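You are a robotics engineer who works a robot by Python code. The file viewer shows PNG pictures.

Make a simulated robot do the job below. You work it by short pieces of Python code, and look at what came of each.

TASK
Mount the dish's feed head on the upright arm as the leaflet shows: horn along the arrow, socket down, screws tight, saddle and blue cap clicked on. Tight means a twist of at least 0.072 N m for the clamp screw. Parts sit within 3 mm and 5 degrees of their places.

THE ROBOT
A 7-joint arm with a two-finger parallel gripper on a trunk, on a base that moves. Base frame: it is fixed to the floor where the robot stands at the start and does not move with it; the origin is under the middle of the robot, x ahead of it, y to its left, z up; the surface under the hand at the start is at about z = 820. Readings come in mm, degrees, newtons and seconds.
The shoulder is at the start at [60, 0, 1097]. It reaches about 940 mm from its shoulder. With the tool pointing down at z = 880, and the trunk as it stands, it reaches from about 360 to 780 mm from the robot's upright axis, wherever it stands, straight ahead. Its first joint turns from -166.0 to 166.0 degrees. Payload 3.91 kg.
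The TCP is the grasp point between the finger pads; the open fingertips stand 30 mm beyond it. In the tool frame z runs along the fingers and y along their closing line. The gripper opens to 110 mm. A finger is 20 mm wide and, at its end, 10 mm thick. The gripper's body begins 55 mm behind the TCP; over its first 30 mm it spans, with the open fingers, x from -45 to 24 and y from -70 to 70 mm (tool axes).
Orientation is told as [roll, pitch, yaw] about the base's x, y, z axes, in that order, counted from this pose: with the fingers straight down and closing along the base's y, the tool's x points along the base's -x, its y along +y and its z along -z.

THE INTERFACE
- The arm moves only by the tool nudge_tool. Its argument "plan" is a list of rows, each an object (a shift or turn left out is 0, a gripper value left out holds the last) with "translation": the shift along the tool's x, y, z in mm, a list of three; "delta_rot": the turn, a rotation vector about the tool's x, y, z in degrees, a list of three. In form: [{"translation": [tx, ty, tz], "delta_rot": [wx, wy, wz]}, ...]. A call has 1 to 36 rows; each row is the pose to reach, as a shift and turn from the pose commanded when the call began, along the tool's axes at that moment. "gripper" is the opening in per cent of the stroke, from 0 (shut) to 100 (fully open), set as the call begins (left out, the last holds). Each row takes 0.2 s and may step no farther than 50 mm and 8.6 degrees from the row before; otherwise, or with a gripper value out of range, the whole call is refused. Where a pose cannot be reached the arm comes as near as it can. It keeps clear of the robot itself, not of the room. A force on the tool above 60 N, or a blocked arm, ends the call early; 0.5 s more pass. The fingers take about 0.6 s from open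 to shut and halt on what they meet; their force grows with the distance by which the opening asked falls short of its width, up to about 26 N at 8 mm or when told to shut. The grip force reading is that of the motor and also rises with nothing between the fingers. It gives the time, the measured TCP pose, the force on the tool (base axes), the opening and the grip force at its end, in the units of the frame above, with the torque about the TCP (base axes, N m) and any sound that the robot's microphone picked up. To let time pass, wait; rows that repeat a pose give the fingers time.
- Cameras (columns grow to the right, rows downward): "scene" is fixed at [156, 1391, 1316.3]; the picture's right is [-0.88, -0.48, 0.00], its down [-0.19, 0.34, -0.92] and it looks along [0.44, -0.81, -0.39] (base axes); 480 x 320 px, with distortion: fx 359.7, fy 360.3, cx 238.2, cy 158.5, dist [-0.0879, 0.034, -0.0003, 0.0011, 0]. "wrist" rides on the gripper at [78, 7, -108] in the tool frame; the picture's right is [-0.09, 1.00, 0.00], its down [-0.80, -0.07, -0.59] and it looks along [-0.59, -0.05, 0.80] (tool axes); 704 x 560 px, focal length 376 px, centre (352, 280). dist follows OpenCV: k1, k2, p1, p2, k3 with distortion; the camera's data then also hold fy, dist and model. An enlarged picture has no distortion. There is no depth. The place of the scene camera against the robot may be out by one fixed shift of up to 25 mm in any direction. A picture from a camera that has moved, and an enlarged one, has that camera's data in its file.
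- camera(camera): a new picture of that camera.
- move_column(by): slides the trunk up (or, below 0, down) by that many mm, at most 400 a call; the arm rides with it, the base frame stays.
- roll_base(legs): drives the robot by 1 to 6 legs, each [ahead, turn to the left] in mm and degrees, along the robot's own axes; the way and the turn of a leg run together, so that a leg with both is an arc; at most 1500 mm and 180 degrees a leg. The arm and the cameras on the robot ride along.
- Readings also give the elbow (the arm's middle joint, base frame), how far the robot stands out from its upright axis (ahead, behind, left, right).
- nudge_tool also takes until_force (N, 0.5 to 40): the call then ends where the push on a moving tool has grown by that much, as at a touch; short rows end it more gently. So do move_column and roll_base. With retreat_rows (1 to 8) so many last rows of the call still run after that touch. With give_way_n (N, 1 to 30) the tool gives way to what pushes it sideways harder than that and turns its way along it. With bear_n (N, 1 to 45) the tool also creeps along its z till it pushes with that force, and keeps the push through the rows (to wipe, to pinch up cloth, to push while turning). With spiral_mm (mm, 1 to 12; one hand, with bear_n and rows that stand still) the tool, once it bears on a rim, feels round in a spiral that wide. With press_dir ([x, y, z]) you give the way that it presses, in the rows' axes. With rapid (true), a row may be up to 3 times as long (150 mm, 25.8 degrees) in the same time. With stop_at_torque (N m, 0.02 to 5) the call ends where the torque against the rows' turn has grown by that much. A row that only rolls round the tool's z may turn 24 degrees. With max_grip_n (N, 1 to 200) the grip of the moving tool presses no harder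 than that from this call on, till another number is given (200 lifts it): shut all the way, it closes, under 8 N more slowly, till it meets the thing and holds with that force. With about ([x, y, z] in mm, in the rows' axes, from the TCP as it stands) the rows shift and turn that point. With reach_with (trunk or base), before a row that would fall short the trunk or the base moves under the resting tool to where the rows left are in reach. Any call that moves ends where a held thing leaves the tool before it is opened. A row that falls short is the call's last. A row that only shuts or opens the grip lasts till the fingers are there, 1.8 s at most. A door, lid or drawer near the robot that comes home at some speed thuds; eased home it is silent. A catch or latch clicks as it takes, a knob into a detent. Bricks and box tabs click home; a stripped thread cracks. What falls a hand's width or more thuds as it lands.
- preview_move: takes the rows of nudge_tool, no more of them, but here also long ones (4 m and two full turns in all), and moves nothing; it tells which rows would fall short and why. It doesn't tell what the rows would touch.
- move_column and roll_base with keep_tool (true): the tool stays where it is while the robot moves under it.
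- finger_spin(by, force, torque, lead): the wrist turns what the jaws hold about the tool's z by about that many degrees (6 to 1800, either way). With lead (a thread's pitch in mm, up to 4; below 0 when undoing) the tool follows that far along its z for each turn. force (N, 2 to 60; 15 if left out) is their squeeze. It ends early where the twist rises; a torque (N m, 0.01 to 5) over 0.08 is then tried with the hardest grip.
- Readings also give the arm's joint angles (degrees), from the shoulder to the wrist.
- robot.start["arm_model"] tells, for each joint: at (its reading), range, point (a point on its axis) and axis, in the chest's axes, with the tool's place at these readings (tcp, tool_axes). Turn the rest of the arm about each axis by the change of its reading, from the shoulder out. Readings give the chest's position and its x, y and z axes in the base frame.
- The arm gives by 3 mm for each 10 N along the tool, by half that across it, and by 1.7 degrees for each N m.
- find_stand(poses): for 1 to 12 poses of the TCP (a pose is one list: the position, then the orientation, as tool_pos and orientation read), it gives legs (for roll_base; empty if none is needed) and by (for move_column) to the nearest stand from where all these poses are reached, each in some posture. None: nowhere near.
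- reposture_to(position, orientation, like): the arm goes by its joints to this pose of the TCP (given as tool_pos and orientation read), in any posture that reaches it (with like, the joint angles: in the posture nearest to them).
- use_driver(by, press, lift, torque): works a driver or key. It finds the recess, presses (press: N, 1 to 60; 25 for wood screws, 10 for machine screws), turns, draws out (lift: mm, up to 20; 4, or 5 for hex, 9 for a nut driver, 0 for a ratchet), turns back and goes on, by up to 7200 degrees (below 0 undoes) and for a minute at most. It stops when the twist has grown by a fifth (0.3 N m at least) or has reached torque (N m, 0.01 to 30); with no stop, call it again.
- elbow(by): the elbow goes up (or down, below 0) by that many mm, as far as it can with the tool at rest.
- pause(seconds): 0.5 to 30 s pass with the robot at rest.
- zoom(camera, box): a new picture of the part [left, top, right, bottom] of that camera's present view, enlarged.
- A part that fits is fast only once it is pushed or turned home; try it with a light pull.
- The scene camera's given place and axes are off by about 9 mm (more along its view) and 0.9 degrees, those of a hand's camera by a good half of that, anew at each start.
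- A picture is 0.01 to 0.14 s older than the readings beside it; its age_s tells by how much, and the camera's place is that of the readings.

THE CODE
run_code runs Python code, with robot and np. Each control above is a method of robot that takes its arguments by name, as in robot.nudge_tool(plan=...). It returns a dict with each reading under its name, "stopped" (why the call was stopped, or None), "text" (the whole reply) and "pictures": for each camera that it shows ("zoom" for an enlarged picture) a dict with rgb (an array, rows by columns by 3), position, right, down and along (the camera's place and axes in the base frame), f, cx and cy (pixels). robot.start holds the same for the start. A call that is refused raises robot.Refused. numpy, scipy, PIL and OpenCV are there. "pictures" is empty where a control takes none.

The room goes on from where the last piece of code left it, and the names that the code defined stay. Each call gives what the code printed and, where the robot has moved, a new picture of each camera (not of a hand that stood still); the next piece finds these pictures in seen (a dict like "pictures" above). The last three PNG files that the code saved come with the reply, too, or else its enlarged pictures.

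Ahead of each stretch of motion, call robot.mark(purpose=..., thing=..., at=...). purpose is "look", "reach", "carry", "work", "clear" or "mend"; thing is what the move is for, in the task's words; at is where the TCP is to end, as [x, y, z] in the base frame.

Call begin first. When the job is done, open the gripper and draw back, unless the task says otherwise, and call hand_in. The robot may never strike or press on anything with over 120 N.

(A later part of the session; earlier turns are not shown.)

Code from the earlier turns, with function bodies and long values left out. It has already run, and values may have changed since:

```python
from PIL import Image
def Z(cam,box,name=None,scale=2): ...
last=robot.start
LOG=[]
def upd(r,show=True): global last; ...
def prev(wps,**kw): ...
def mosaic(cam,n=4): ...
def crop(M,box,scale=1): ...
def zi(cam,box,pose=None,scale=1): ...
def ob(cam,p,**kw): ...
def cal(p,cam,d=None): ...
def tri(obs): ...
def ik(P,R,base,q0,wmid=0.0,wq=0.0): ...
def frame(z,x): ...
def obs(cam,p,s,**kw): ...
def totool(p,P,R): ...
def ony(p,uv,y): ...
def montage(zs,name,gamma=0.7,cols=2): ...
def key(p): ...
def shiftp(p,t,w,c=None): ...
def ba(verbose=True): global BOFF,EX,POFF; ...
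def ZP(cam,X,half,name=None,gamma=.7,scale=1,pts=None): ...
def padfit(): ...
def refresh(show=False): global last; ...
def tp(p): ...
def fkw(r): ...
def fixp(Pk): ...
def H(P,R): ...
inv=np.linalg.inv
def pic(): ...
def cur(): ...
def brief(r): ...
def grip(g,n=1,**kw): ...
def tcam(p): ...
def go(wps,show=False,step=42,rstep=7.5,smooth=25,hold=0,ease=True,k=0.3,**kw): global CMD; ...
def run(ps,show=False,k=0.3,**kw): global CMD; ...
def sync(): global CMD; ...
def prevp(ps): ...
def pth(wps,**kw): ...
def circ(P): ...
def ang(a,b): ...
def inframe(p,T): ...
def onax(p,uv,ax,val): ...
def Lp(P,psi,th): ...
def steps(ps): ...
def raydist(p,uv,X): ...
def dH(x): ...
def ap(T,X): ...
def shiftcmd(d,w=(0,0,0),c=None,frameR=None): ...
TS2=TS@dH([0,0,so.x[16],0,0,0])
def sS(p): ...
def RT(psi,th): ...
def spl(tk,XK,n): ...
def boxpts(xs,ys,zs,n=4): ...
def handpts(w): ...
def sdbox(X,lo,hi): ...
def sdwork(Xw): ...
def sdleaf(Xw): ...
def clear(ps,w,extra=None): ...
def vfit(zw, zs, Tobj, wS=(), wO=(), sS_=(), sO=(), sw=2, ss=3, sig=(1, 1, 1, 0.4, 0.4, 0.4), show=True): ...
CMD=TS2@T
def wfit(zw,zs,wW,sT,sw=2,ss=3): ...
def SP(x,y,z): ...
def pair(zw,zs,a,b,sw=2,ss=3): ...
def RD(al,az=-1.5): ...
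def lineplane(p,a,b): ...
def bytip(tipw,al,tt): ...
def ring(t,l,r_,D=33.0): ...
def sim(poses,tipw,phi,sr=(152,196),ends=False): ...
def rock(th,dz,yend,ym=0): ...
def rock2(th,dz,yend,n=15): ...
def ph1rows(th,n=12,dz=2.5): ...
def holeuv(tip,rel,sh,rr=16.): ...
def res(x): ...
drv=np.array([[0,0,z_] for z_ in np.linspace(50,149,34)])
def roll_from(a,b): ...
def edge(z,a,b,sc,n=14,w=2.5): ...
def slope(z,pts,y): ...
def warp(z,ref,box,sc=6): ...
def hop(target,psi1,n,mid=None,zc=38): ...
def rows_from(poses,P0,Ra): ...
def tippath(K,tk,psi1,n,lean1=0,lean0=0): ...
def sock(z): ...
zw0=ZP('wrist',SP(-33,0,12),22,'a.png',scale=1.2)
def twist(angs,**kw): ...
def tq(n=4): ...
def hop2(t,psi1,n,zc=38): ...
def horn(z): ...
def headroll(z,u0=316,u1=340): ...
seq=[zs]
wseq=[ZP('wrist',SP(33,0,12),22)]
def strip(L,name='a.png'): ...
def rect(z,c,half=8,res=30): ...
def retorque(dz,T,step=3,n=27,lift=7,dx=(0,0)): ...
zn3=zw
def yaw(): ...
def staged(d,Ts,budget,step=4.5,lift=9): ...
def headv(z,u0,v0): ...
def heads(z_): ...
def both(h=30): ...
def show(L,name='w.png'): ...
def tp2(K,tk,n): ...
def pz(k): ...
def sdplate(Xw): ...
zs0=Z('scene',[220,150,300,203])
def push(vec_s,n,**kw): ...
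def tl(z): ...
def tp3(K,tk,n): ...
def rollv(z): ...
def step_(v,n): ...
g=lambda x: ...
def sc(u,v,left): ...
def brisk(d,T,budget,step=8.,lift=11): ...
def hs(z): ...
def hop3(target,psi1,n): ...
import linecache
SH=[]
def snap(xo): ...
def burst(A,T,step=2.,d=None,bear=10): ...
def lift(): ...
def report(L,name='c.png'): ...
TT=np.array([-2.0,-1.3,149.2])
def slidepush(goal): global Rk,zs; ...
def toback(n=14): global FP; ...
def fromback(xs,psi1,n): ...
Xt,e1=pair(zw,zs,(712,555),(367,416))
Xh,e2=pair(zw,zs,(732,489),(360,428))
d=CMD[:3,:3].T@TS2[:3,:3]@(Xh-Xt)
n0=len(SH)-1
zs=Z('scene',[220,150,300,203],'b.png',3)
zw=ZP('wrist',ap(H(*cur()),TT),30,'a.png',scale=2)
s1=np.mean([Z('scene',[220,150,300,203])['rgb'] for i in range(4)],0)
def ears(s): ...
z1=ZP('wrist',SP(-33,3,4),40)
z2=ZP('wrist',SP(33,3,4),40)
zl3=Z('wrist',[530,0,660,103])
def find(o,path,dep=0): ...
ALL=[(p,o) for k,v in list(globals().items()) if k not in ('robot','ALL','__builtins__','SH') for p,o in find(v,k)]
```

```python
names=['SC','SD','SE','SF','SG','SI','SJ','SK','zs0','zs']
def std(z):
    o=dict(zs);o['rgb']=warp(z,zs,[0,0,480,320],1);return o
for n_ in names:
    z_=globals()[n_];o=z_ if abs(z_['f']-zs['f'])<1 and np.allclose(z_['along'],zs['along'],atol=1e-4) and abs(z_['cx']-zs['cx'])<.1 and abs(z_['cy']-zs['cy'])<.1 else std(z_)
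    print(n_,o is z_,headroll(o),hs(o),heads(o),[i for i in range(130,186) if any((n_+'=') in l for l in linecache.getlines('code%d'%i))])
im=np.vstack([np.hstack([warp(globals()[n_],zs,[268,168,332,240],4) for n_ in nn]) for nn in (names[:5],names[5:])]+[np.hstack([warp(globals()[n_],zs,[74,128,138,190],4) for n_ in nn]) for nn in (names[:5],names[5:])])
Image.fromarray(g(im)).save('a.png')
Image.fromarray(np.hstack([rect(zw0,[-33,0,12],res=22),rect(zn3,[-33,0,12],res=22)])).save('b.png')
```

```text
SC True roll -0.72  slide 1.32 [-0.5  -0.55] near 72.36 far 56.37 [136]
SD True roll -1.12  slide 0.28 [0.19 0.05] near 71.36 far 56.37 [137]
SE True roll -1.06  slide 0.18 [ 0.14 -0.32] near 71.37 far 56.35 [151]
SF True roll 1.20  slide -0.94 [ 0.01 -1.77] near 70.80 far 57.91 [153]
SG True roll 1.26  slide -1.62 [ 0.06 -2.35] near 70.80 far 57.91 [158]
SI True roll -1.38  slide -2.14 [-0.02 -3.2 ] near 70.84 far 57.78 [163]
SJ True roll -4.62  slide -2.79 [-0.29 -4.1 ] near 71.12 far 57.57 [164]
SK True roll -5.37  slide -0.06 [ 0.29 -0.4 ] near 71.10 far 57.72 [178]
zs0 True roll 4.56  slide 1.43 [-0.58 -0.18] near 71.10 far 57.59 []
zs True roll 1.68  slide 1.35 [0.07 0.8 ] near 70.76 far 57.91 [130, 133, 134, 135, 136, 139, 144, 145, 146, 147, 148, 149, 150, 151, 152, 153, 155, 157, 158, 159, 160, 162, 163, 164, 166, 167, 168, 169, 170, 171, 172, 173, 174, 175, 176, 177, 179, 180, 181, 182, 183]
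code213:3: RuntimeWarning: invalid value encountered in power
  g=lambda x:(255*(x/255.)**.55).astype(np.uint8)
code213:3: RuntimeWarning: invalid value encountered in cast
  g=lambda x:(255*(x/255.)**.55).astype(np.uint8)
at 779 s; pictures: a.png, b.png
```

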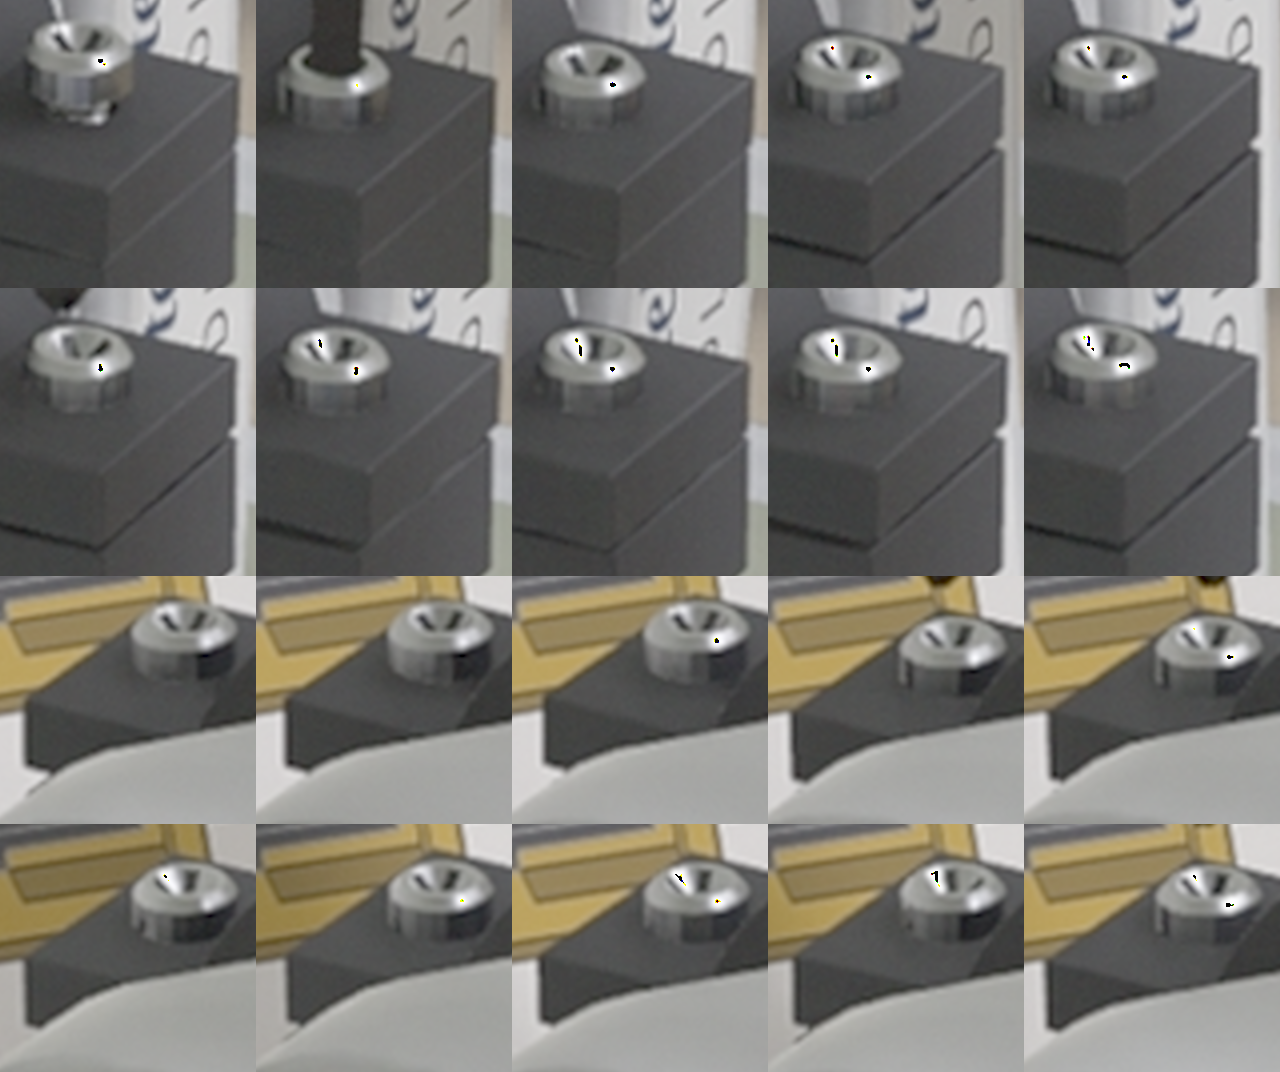

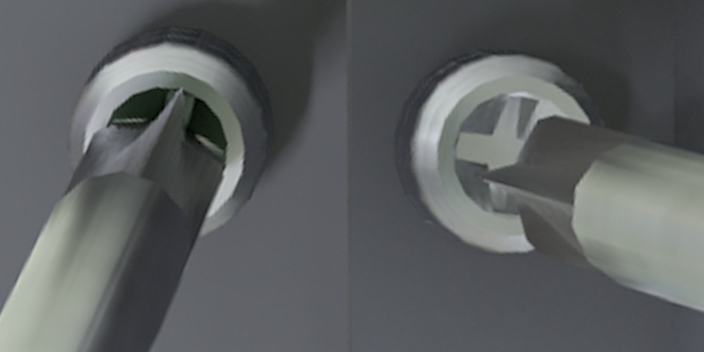

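```python
for i,l in enumerate(LOG):
    if l['stopped'] and ('torque' in l['stopped'] or 'twist' in l['stopped']):
        psi=(l['orientation'][2]+180);side='far' if l['tool_pos'][0]>470 else 'near';bo=0 if l['t']<660 else (10 if l['t']<670 else 20)
        print(i,l['t'],side,'psi %.1f'%psi,'blade %.0f'%((88-psi-bo+45)%90-45),l['ft_torque'],l['width'])
im=np.vstack([np.hstack([warp(globals()[n_],zs,bx,9) for n_ in ('SF','SG','SI','zs')]) for bx in ([104,132,138,160],[271,172,305,200])])
Image.fromarray(np.clip(im,0,255).astype(np.uint8)).save('a.png')
Image.fromarray(np.hstack([rect(w_,[33,0,12],res=22) for w_ in wseq]+[rect(z2,[33,0,12],res=22)])).save('b.png')
print([ (headroll(s),hs(s),heads(s)) for s in seq])
```

```text
74 360.1 near psi 69.0 blade 19 [-0.05, 0.05, -0.01] 31.2
75 370.9 near psi 56.4 blade 32 [-0.08, 0.01, -0.01] 31.2
90 475.0 far psi 350.0 blade 8 [0.02, 0.04, 0.04] 31.7
95 485.4 far psi 76.8 blade 11 [0.12, -0.06, 0.04] 32.2
101 512.9 near psi 97.9 blade -10 [-0.04, 0.06, 0.01] 32.2
102 514.0 near psi 90.9 blade -3 [-0.03, 0.04, 0.0] 32.2
103 515.9 near psi 73.6 blade 14 [-0.01, 0.03, 0.04] 32.2
117 564.2 far psi 250.3 blade 18 [-0.05, 0.09, 0.03] 32.0
118 569.7 far psi 181.9 blade -4 [-0.02, 0.01, 0.03] 32.0
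125 587.0 far psi 218.6 blade -41 [-0.01, 0.01, -0.01] 31.5
126 589.7 far psi 197.8 blade -20 [-0.02, -0.03, -0.02] 31.5
129 595.3 near psi 214.9 blade -37 [-0.03, -0.07, 0.03] 31.5
130 598.9 near psi 186.3 blade -8 [0.02, 0.04, 0.0] 31.5
157 663.2 near psi 102.5 blade -24 [-0.16, 0.16, 0.01] 32.9
167 684.0 near psi 95.4 blade -27 [0.08, 0.02, -0.03] 33.2
176 714.9 far psi 250.2 blade -2 [-0.11, -0.02, 0.04] 33.3
177 716.1 far psi 248.9 blade -1 [-0.11, -0.02, 0.19] 33.3
179 720.1 far psi 248.6 blade -1 [0.02, 0.01, 0.06] 33.3
180 721.4 far psi 248.4 blade -0 [-0.14, 0.03, 0.0] 33.1
201 776.9 far psi 67.7 blade 0 [-0.01, 0.0, 0.15] 32.9
[('roll 1.34  slide -1.00', array([ 0.09, -1.92]), 'near 70.79 far 57.92'), ('roll 1.45  slide -1.02', array([ 0.08, -1.92]), 'near 70.79 far 57.92'), ('roll 1.47  slide -1.04', array([ 0.09, -1.92]), 'near 70.78 far 57.91')]
at 779 s; pictures: a.png, b.png
```

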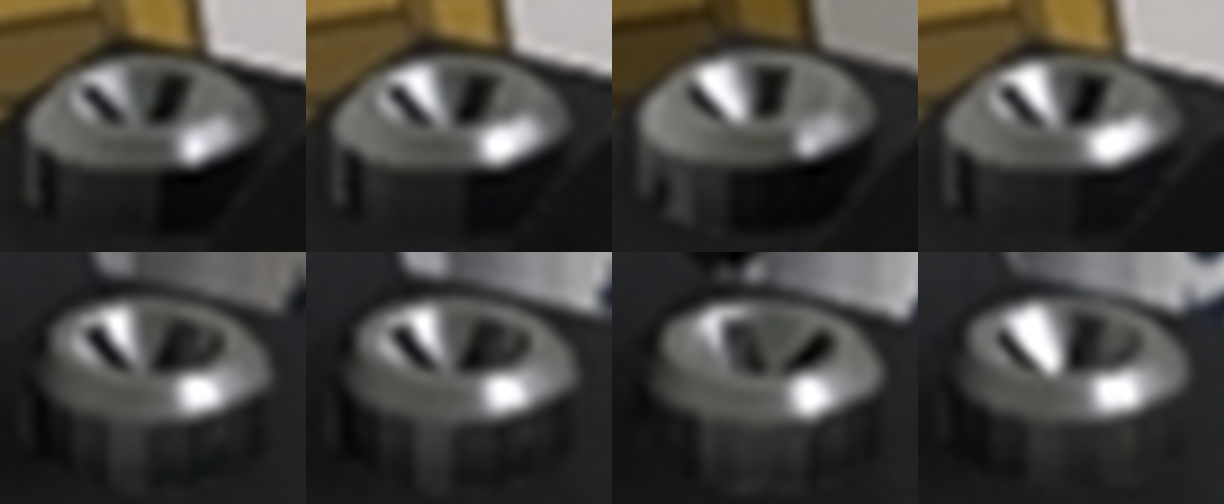

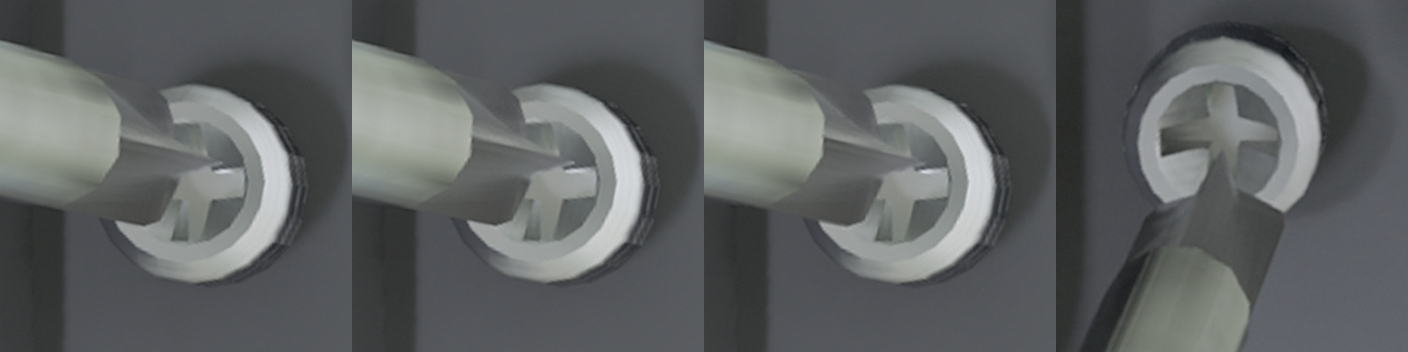

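```python
sync();ps=hop([-33,0,16.5],73,11);a=clear(ps,33.2,drv);pr=prevp(ps);assert 'every row' in pr['text']
robot.mark(purpose='reach',thing='clamp screw',at=[float(v) for v in ps[-1][0]])
r=run(ps)
zw=ZP('wrist',ap(H(*cur()),TT),30,'a.png',scale=2)
zs=Z('scene',[220,150,300,203],'b.png',3);print(headroll(zs),hs(zs),heads(zs),yaw())
```

```text
clearance work/leaflet/table [ 10.26 165.88 175.37] [ 9  0 10]
11 every row is in reach
t 781.6 pos [ 443.94  776.41 1146.09] ori [ 11.99  -0.03 163.47] F [-0.2, 1.0, -0.4] T [0.0, 0.02, -0.02] w 32.9 g 25.9 stop None {}
  q [-2.9, -14.1, 16.6, 110.2, 3.9, 83.4, 123.5] elbow [109.0, 674.5, 1351.4] chest z 976.8
roll 1.67  slide 1.37 [0.04 0.86] near 70.76 far 57.91 73.12998486797368
at 782 s; pictures: scene, wrist, a.png, b.png
```

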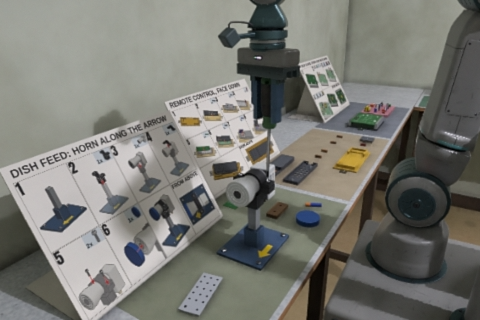

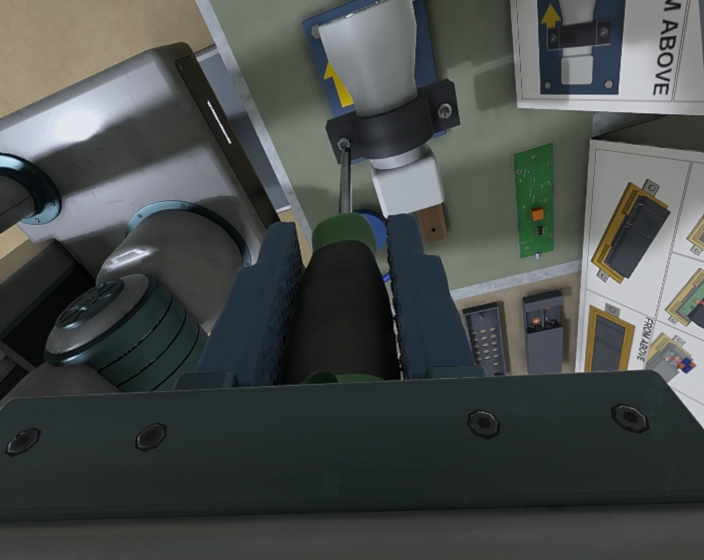

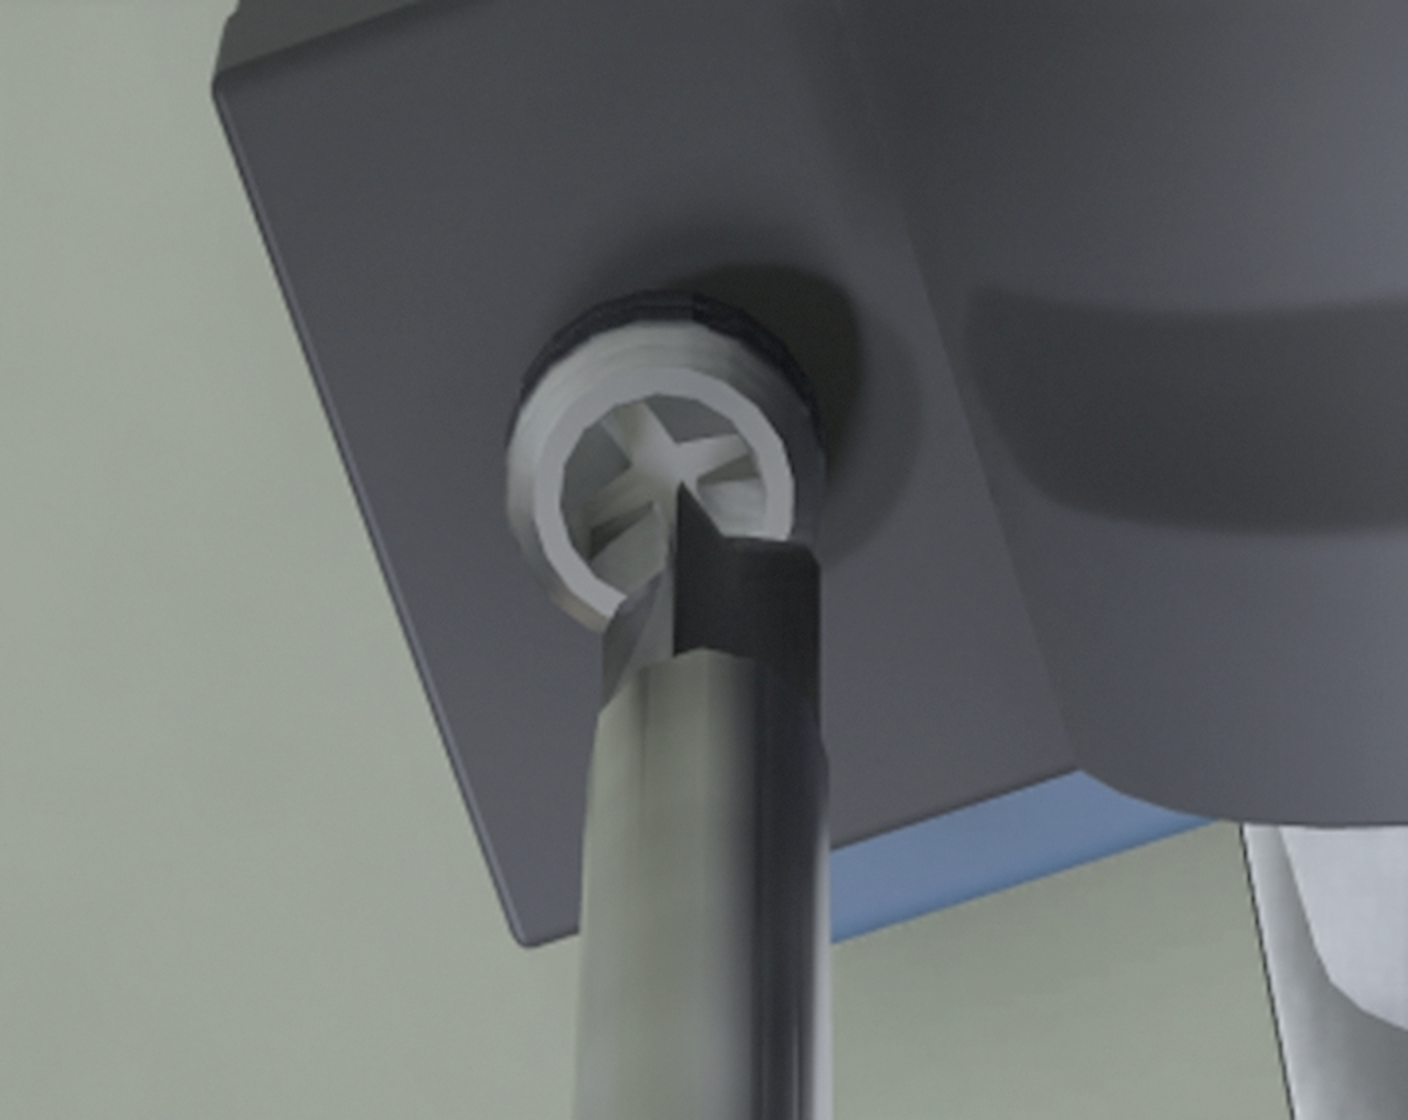

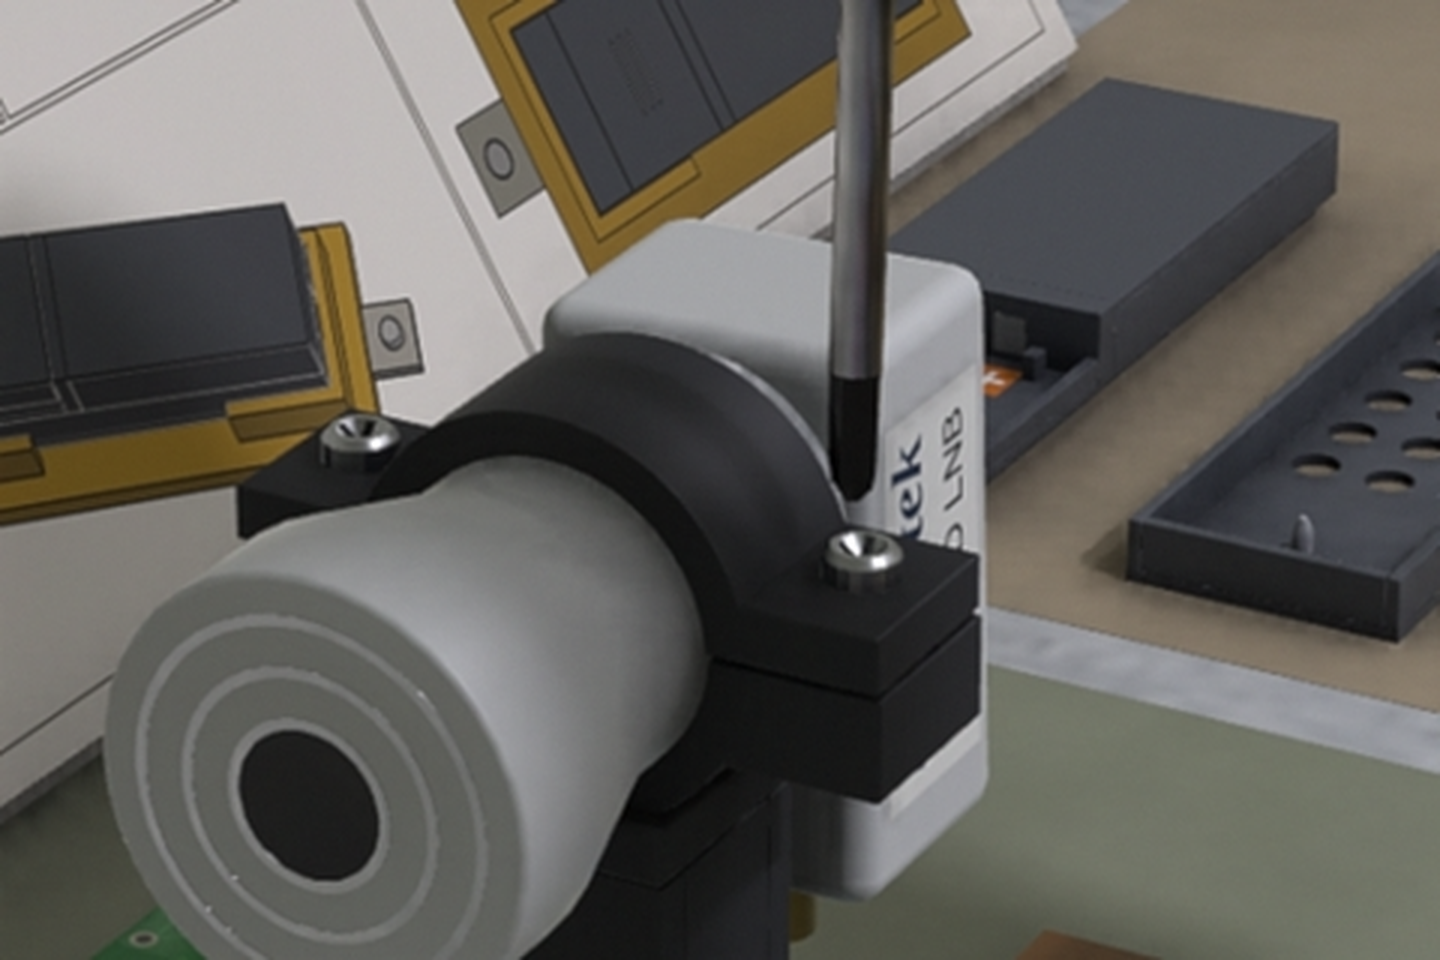

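```python
Xt,e1=pair(zw,zs,(712,568),(853,500));Xh,e2=pair(zw,zs,(665,497),(863,546));sync();d=CMD[:3,:3].T@TS2[:3,:3]@(Xh-Xt);print(Xt,Xh,d,yaw())
assert np.hypot(d[0],d[1])<3.4 and 0.3<d[2]<7
robot.mark(purpose='work',thing='clamp screw',at=[float(v) for v in CMD[:3,3]+[0,0,-8]])
n0=len(SH);snap(33)
r=burst(-24,.06,step=-2.,d=d);snap(33)
if not r['stopped']:
    for A in (24,10,10):
        r=burst(A,.09);snap(33)
        if r['stopped']: break
    lift()
else:
    z_=ap(inv(TS2),np.array(last['tool_pos']))[2]-TT[2]
    upd(robot.nudge_tool(plan=[dict(translation=[0,0,-float((17-z_)*t)],delta_rot=[0,0,a]) for t,a in ((.5,1),(1,3))],about=[float(v) for v in TT]),False);sync()
snap(33);report(SH[n0:]);print(last['width'],yaw())
zs=Z('scene',[220,150,300,203],'b.png',3);zw=ZP('wrist',ap(H(*cur()),TT),30,'a.png',scale=2)
```

```text
[-31.59  -0.83  16.96] [-33.    -0.21  11.77] [ 0.27 -1.52  5.18] 73.12998486797368
T 0.06 turned -23.8 785.2 [-0.4, 0.2, 10.3] [-0.13, 0.06, 0.0]  None q7 101.0
T 0.09 turned 23.6 788.1 [0.4, -0.6, 11.1] [-0.03, 0.07, 0.03]  None q7 123.2
T 0.09 turned 10.0 789.6 [-0.5, -0.6, 10.7] [0.0, 0.05, 0.04]  None q7 132.9
T 0.09 turned 10.1 791.3 [-0.7, -0.2, 10.0] [-0.17, 0.01, 0.0]  None q7 142.4
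781.6 -107.0 roll 1.68  slide 1.35 [0.04 0.86] near 70.77 far 57.91
785.2 -83.2 roll -1.09  slide 0.93 [0.06 0.21] near 70.75 far 57.90
788.1 -106.8 roll -1.40  slide 0.69 [ 0.07 -0.18] near 70.81 far 57.89
789.6 -116.8 roll -1.33  slide 0.49 [ 0.02 -0.29] near 70.81 far 57.83
791.3 -126.9 roll -1.16  slide 0.56 [ 0.05 -0.43] near 70.83 far 57.73
792.4 -123.9 roll -0.99  slide 0.29 [ 0.05 -0.35] near 70.81 far 57.77
32.9 55.94867832132925
at 793 s; pictures: scene, wrist, c.png, b.png, a.png
```

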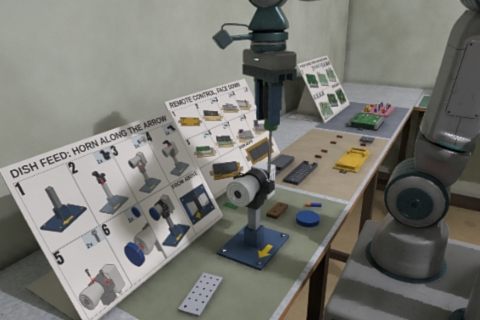

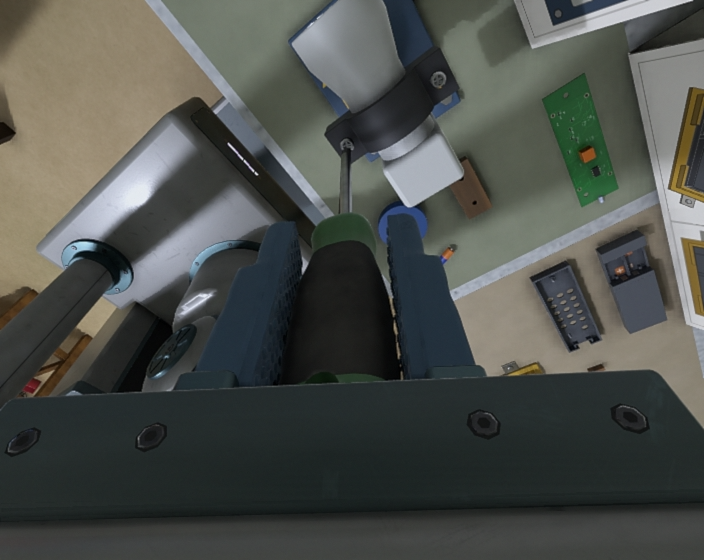

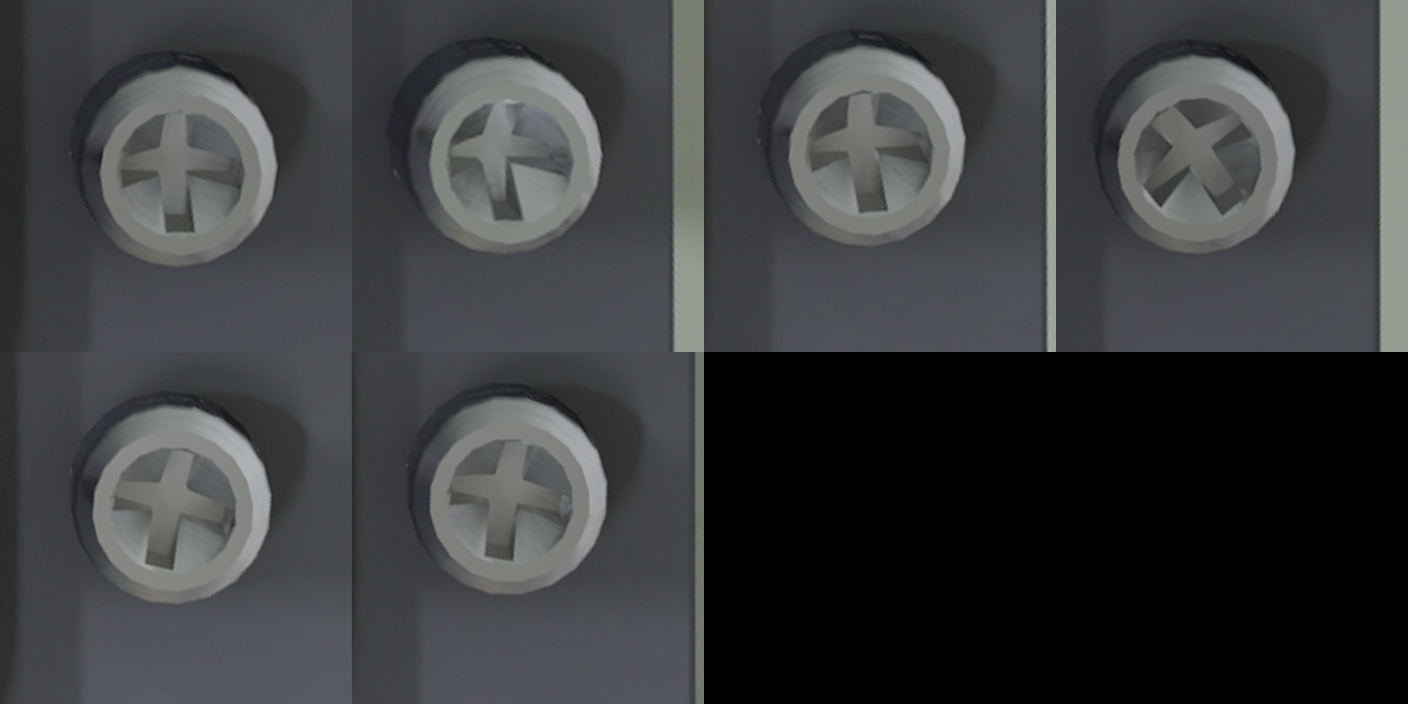

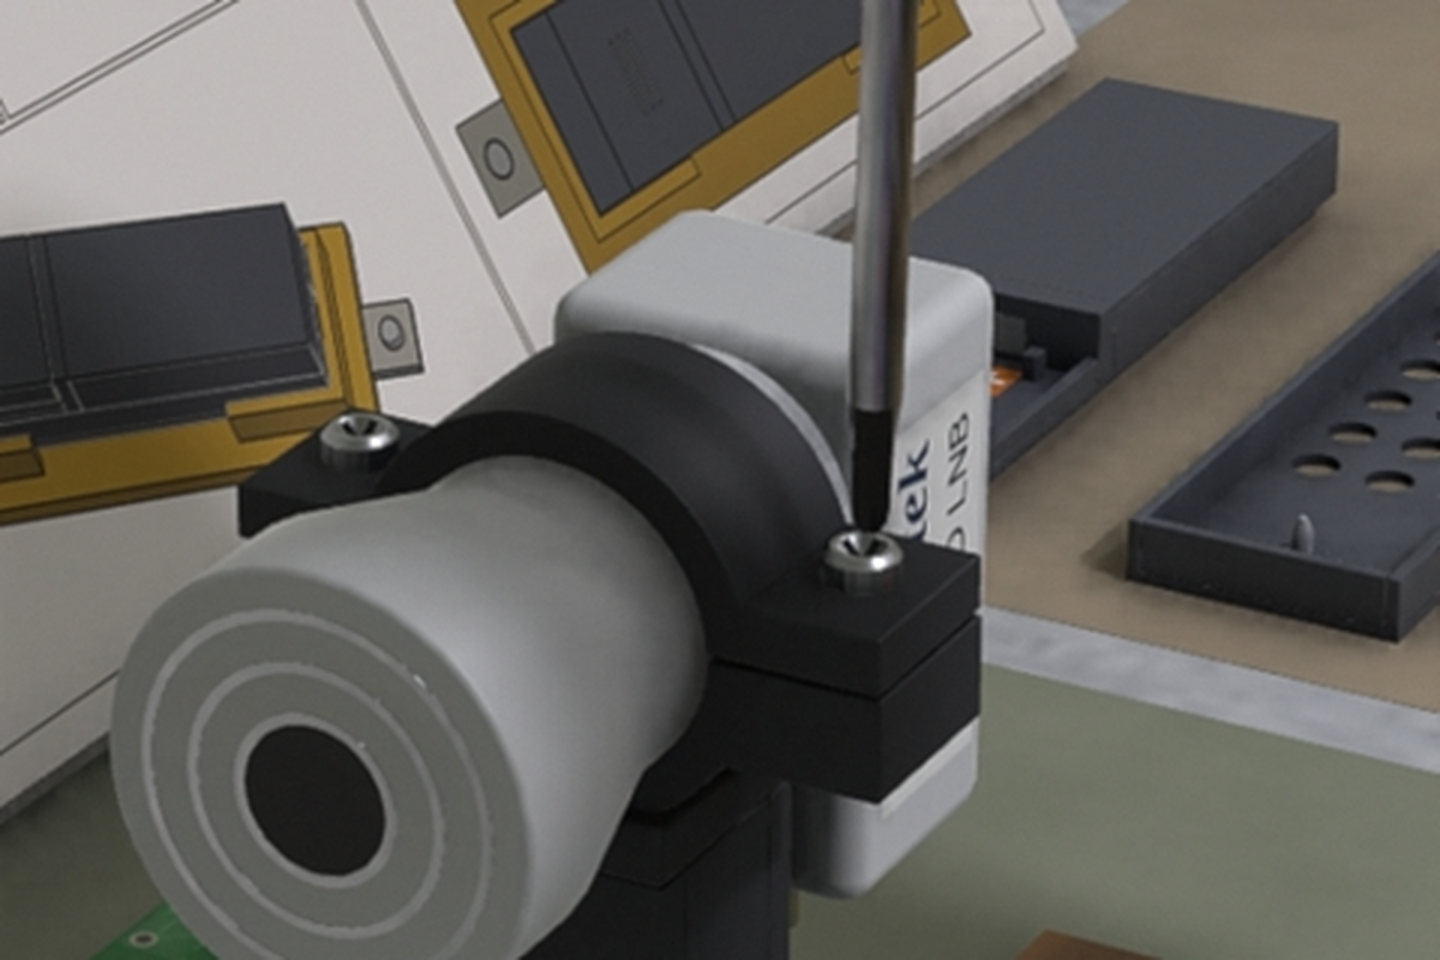

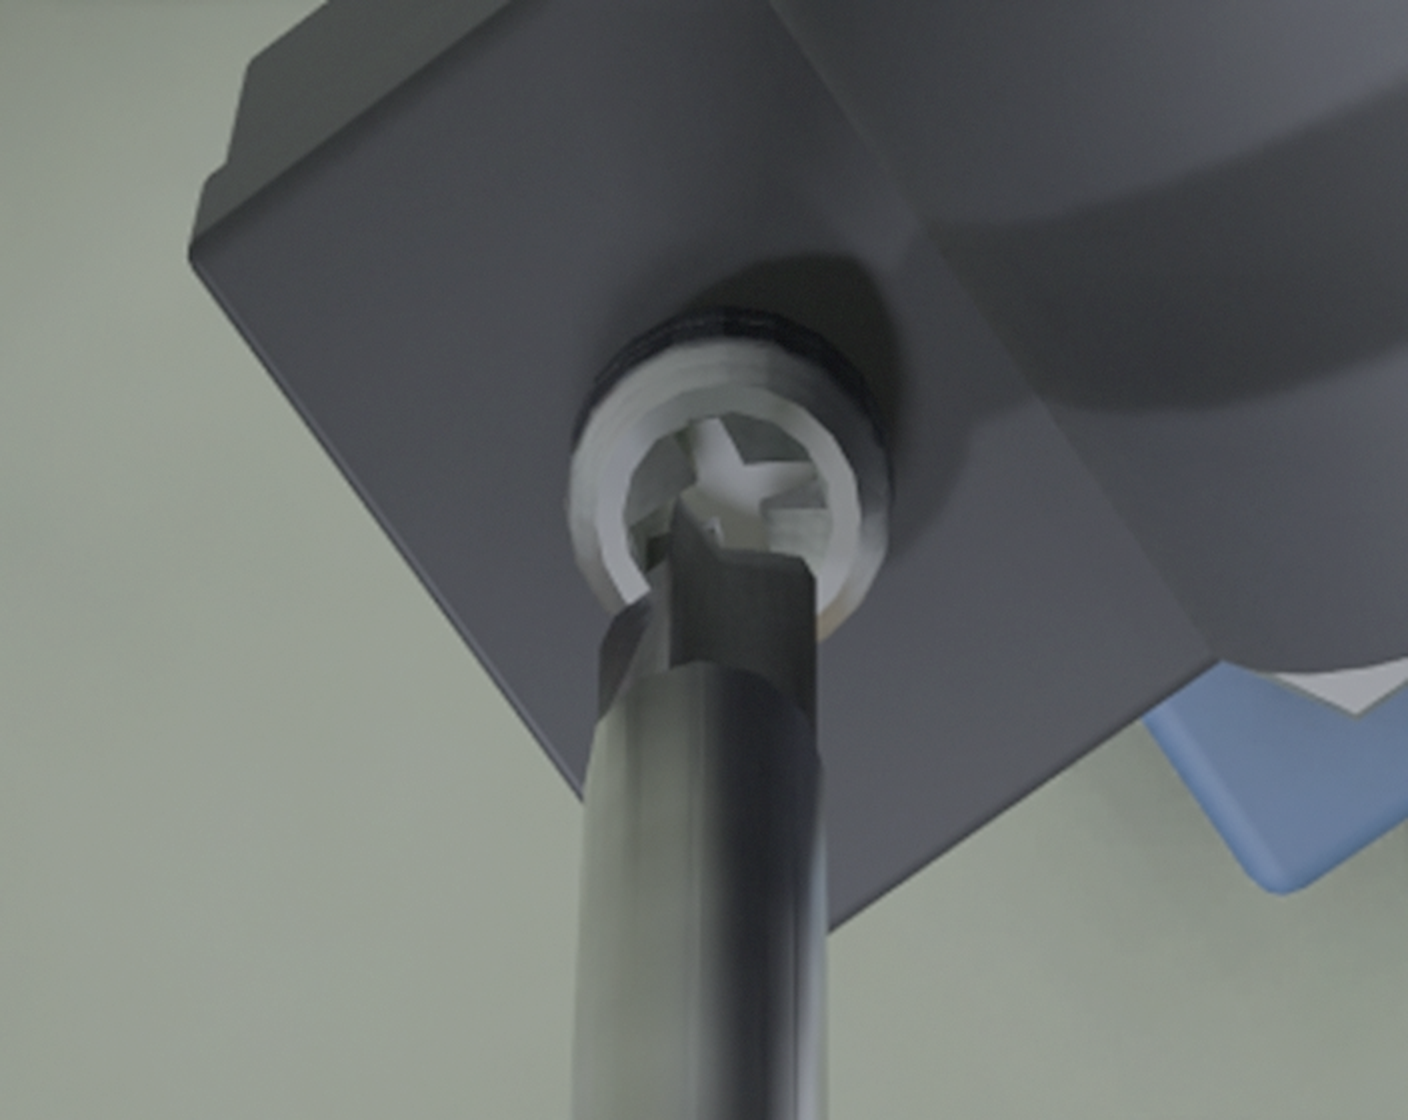

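```python
Xt,e1=pair(zw,zs,(708,580),(870,533));Xh,e2=pair(zw,zs,(728,516),(863,546));sync();d=CMD[:3,:3].T@TS2[:3,:3]@(Xh-Xt);print(Xt,Xh,d,yaw())
assert np.hypot(d[0],d[1])<3.4 and 0.3<d[2]<7
robot.mark(purpose='mend',thing='clamp screw',at=[float(v) for v in CMD[:3,3]+[0,0,-5]])
n0=len(SH)-1
r=burst(-80,.12,step=-10.,d=d,bear=6);snap(33)
z_=ap(inv(TS2),np.array(last['tool_pos']))[2]-TT[2]
upd(robot.nudge_tool(plan=[dict(translation=[0,0,-float((18-z_)*t)],delta_rot=[0,0,a]) for t,a in ((.5,1),(1,2))],about=[float(v) for v in TT]),False);sync()
snap(33);report(SH[n0:]);print(last['width'],yaw())
zs=Z('scene',[220,150,300,203],'b.png',3);zw=ZP('wrist',ap(H(*cur()),TT),30,'a.png',scale=1)
```

```text
[-34.67   0.68  14.25] [-33.78   1.18  12.55] [0.89 0.51 1.7 ] 55.94867832132925
T 0.12 turned 280.1 796.3 [-0.7, 0.0, 8.0] [-0.12, 0.11, -0.02]  None q7 63.5
792.4 -123.9 roll -0.99  slide 0.29 [ 0.05 -0.35] near 70.81 far 57.77
796.3 -44.0 roll -1.43  slide -0.01 [ 0.1  -0.56] near 70.72 far 57.77
797.2 -45.8 roll -1.18  slide 0.05 [ 0.12 -0.57] near 70.70 far 57.79
32.9 134.24312372919215
at 797 s; pictures: scene, wrist, c.png, b.png, a.png
```

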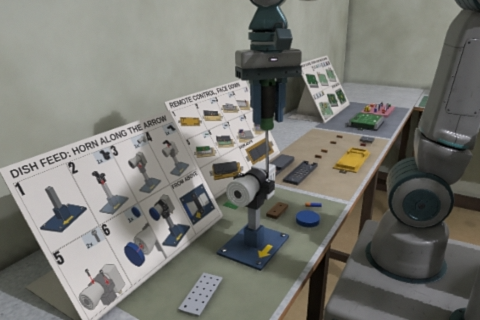

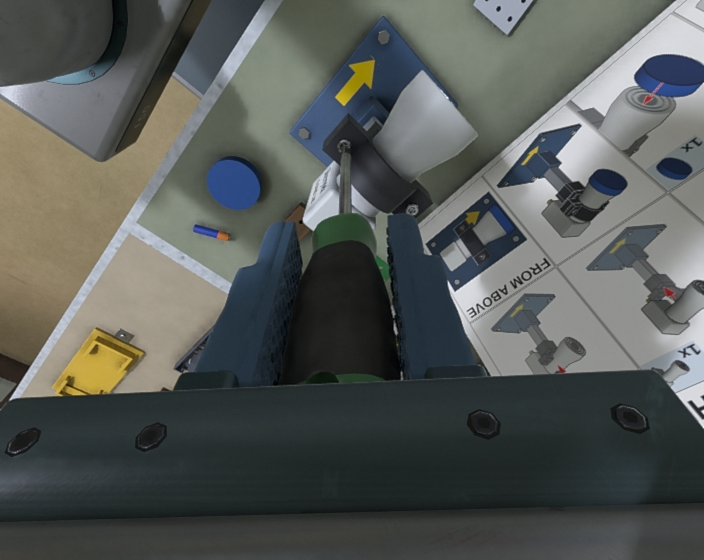

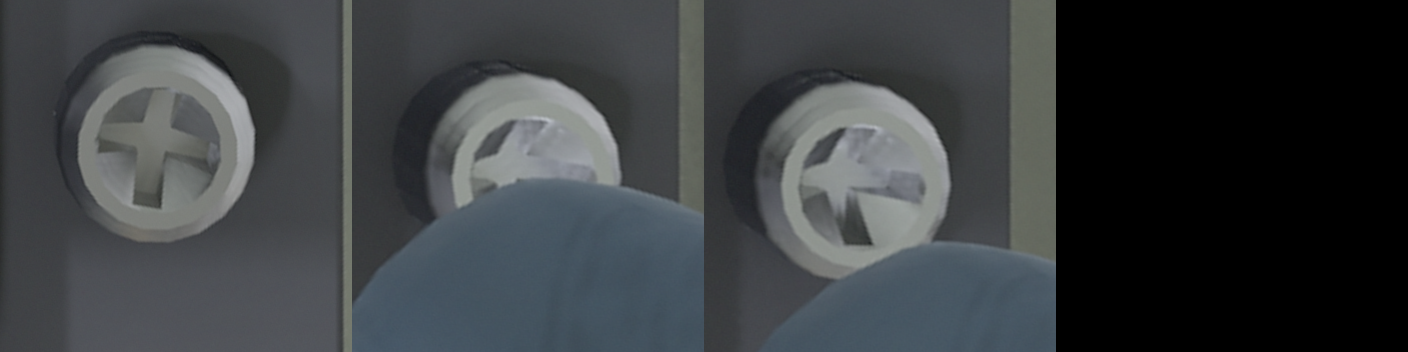

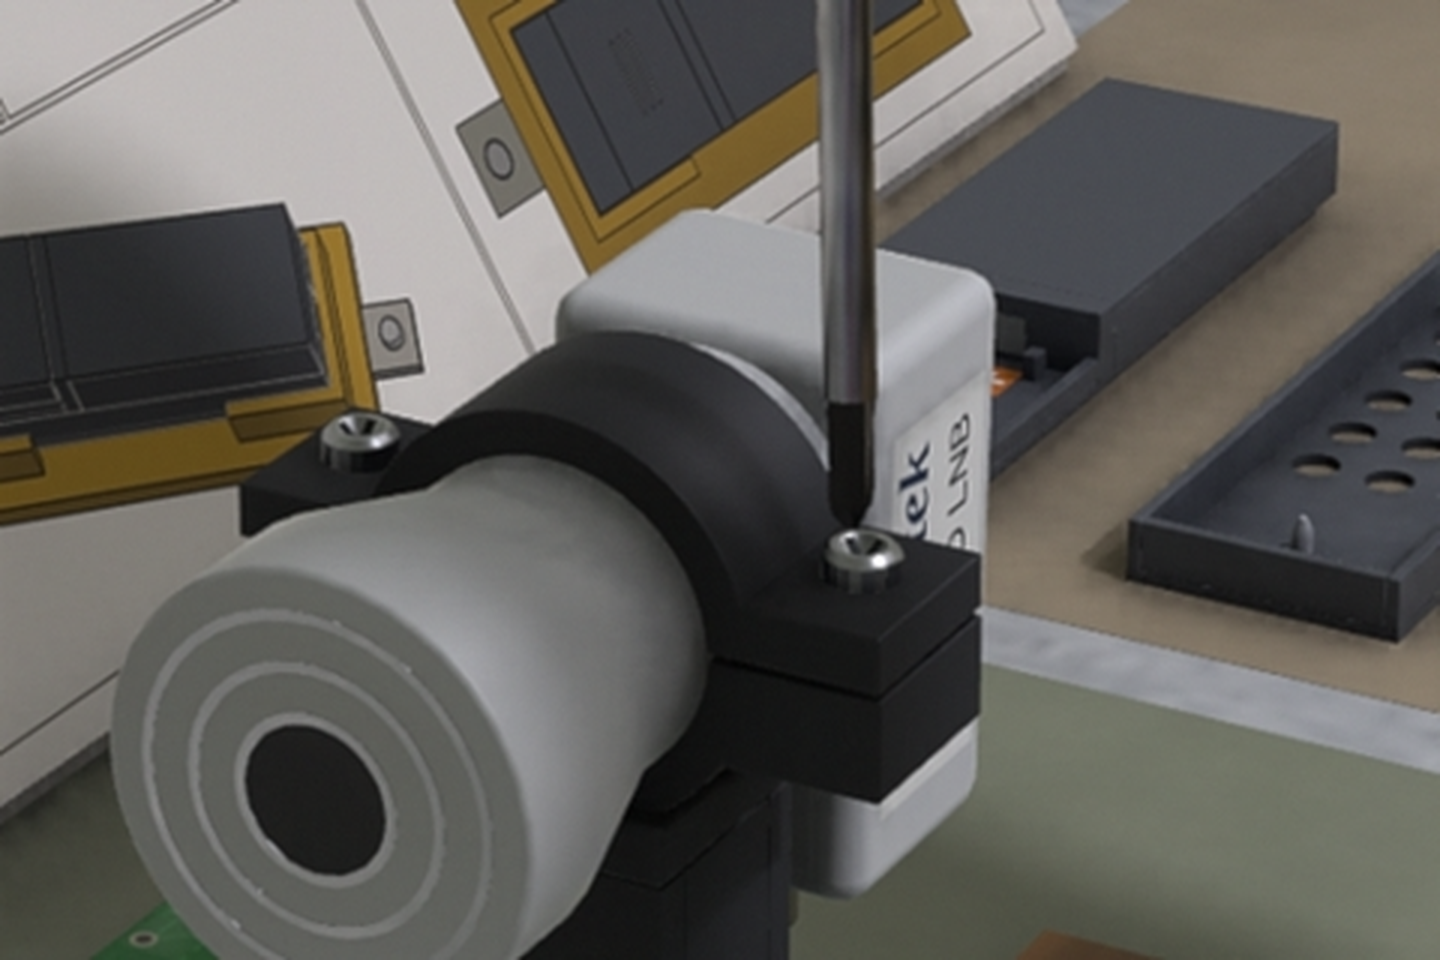

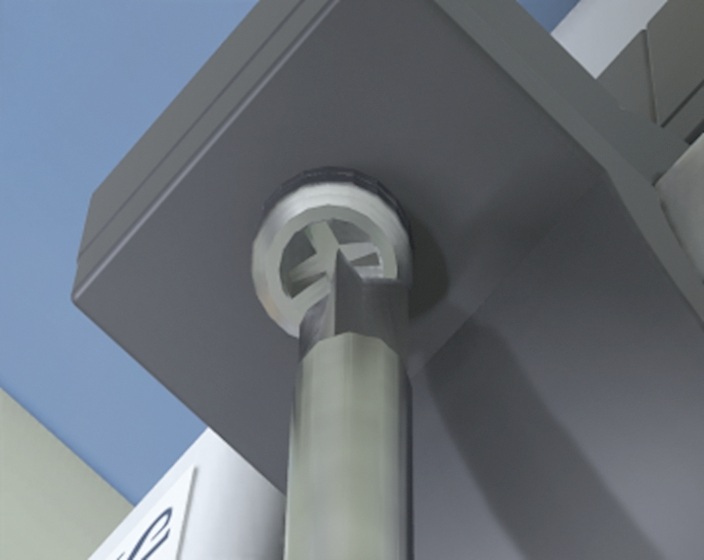

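```python
import inspect
print(cur(), TT)
```

```text
(array([ 440.9 ,  777.32, 1142.45]), array([[-0.7 ,  0.72, -0.  ],
       [ 0.72,  0.7 ,  0.  ],
       [ 0.01, -0.  , -1.  ]])) [ -2.   -1.3 149.2]
at 797 s; pictures: none, as the robot has not moved
```

```python
sync()
ps=hop([33,0,16.5],245,16)
a=clear(ps,33.2,drv);print(a[:,0].round(1),steps(ps));pr=prevp(ps)
assert 'every row' in pr['text']
robot.mark(purpose='reach',thing='clamp screw',at=[float(v) for v in ps[-1][0]])
r=run(ps)
zw=ZP('wrist',ap(H(*cur()),TT),30,'a.png',scale=2);zs=Z('scene',[220,150,300,203],'b.png',3)
print(headroll(zs),hs(zs),heads(zs))
B1=both();show([B1])
```

```text
clearance work/leaflet/table [  9.97 165.18 175.37] [14 15 15]
[13.  13.7 15.3 16.  17.  17.2 17.2 17.2 17.2 17.2 15.5 12.5 10.9 10.  10.  10.1] (np.float64(10.082091577348011), np.float64(7.383791751387218))
16 every row is in reach
t 800.8 pos [ 505.41  772.98 1145.26] ori [ 11.57  -0.39 -24.73] F [0.5, 0.8, -0.5] T [-0.03, -0.03, 0.0] w 32.9 g 25.6 stop None {}
  q [-20.2, -5.0, -0.3, 102.3, -0.5, 82.8, -46.9] elbow [170.3, 667.5, 1356.7] chest z 976.8
roll -1.19  slide 0.06 [ 0.11 -0.55] near 70.70 far 57.78
at 801 s; pictures: scene, wrist, a.png, b.png, w.png
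```

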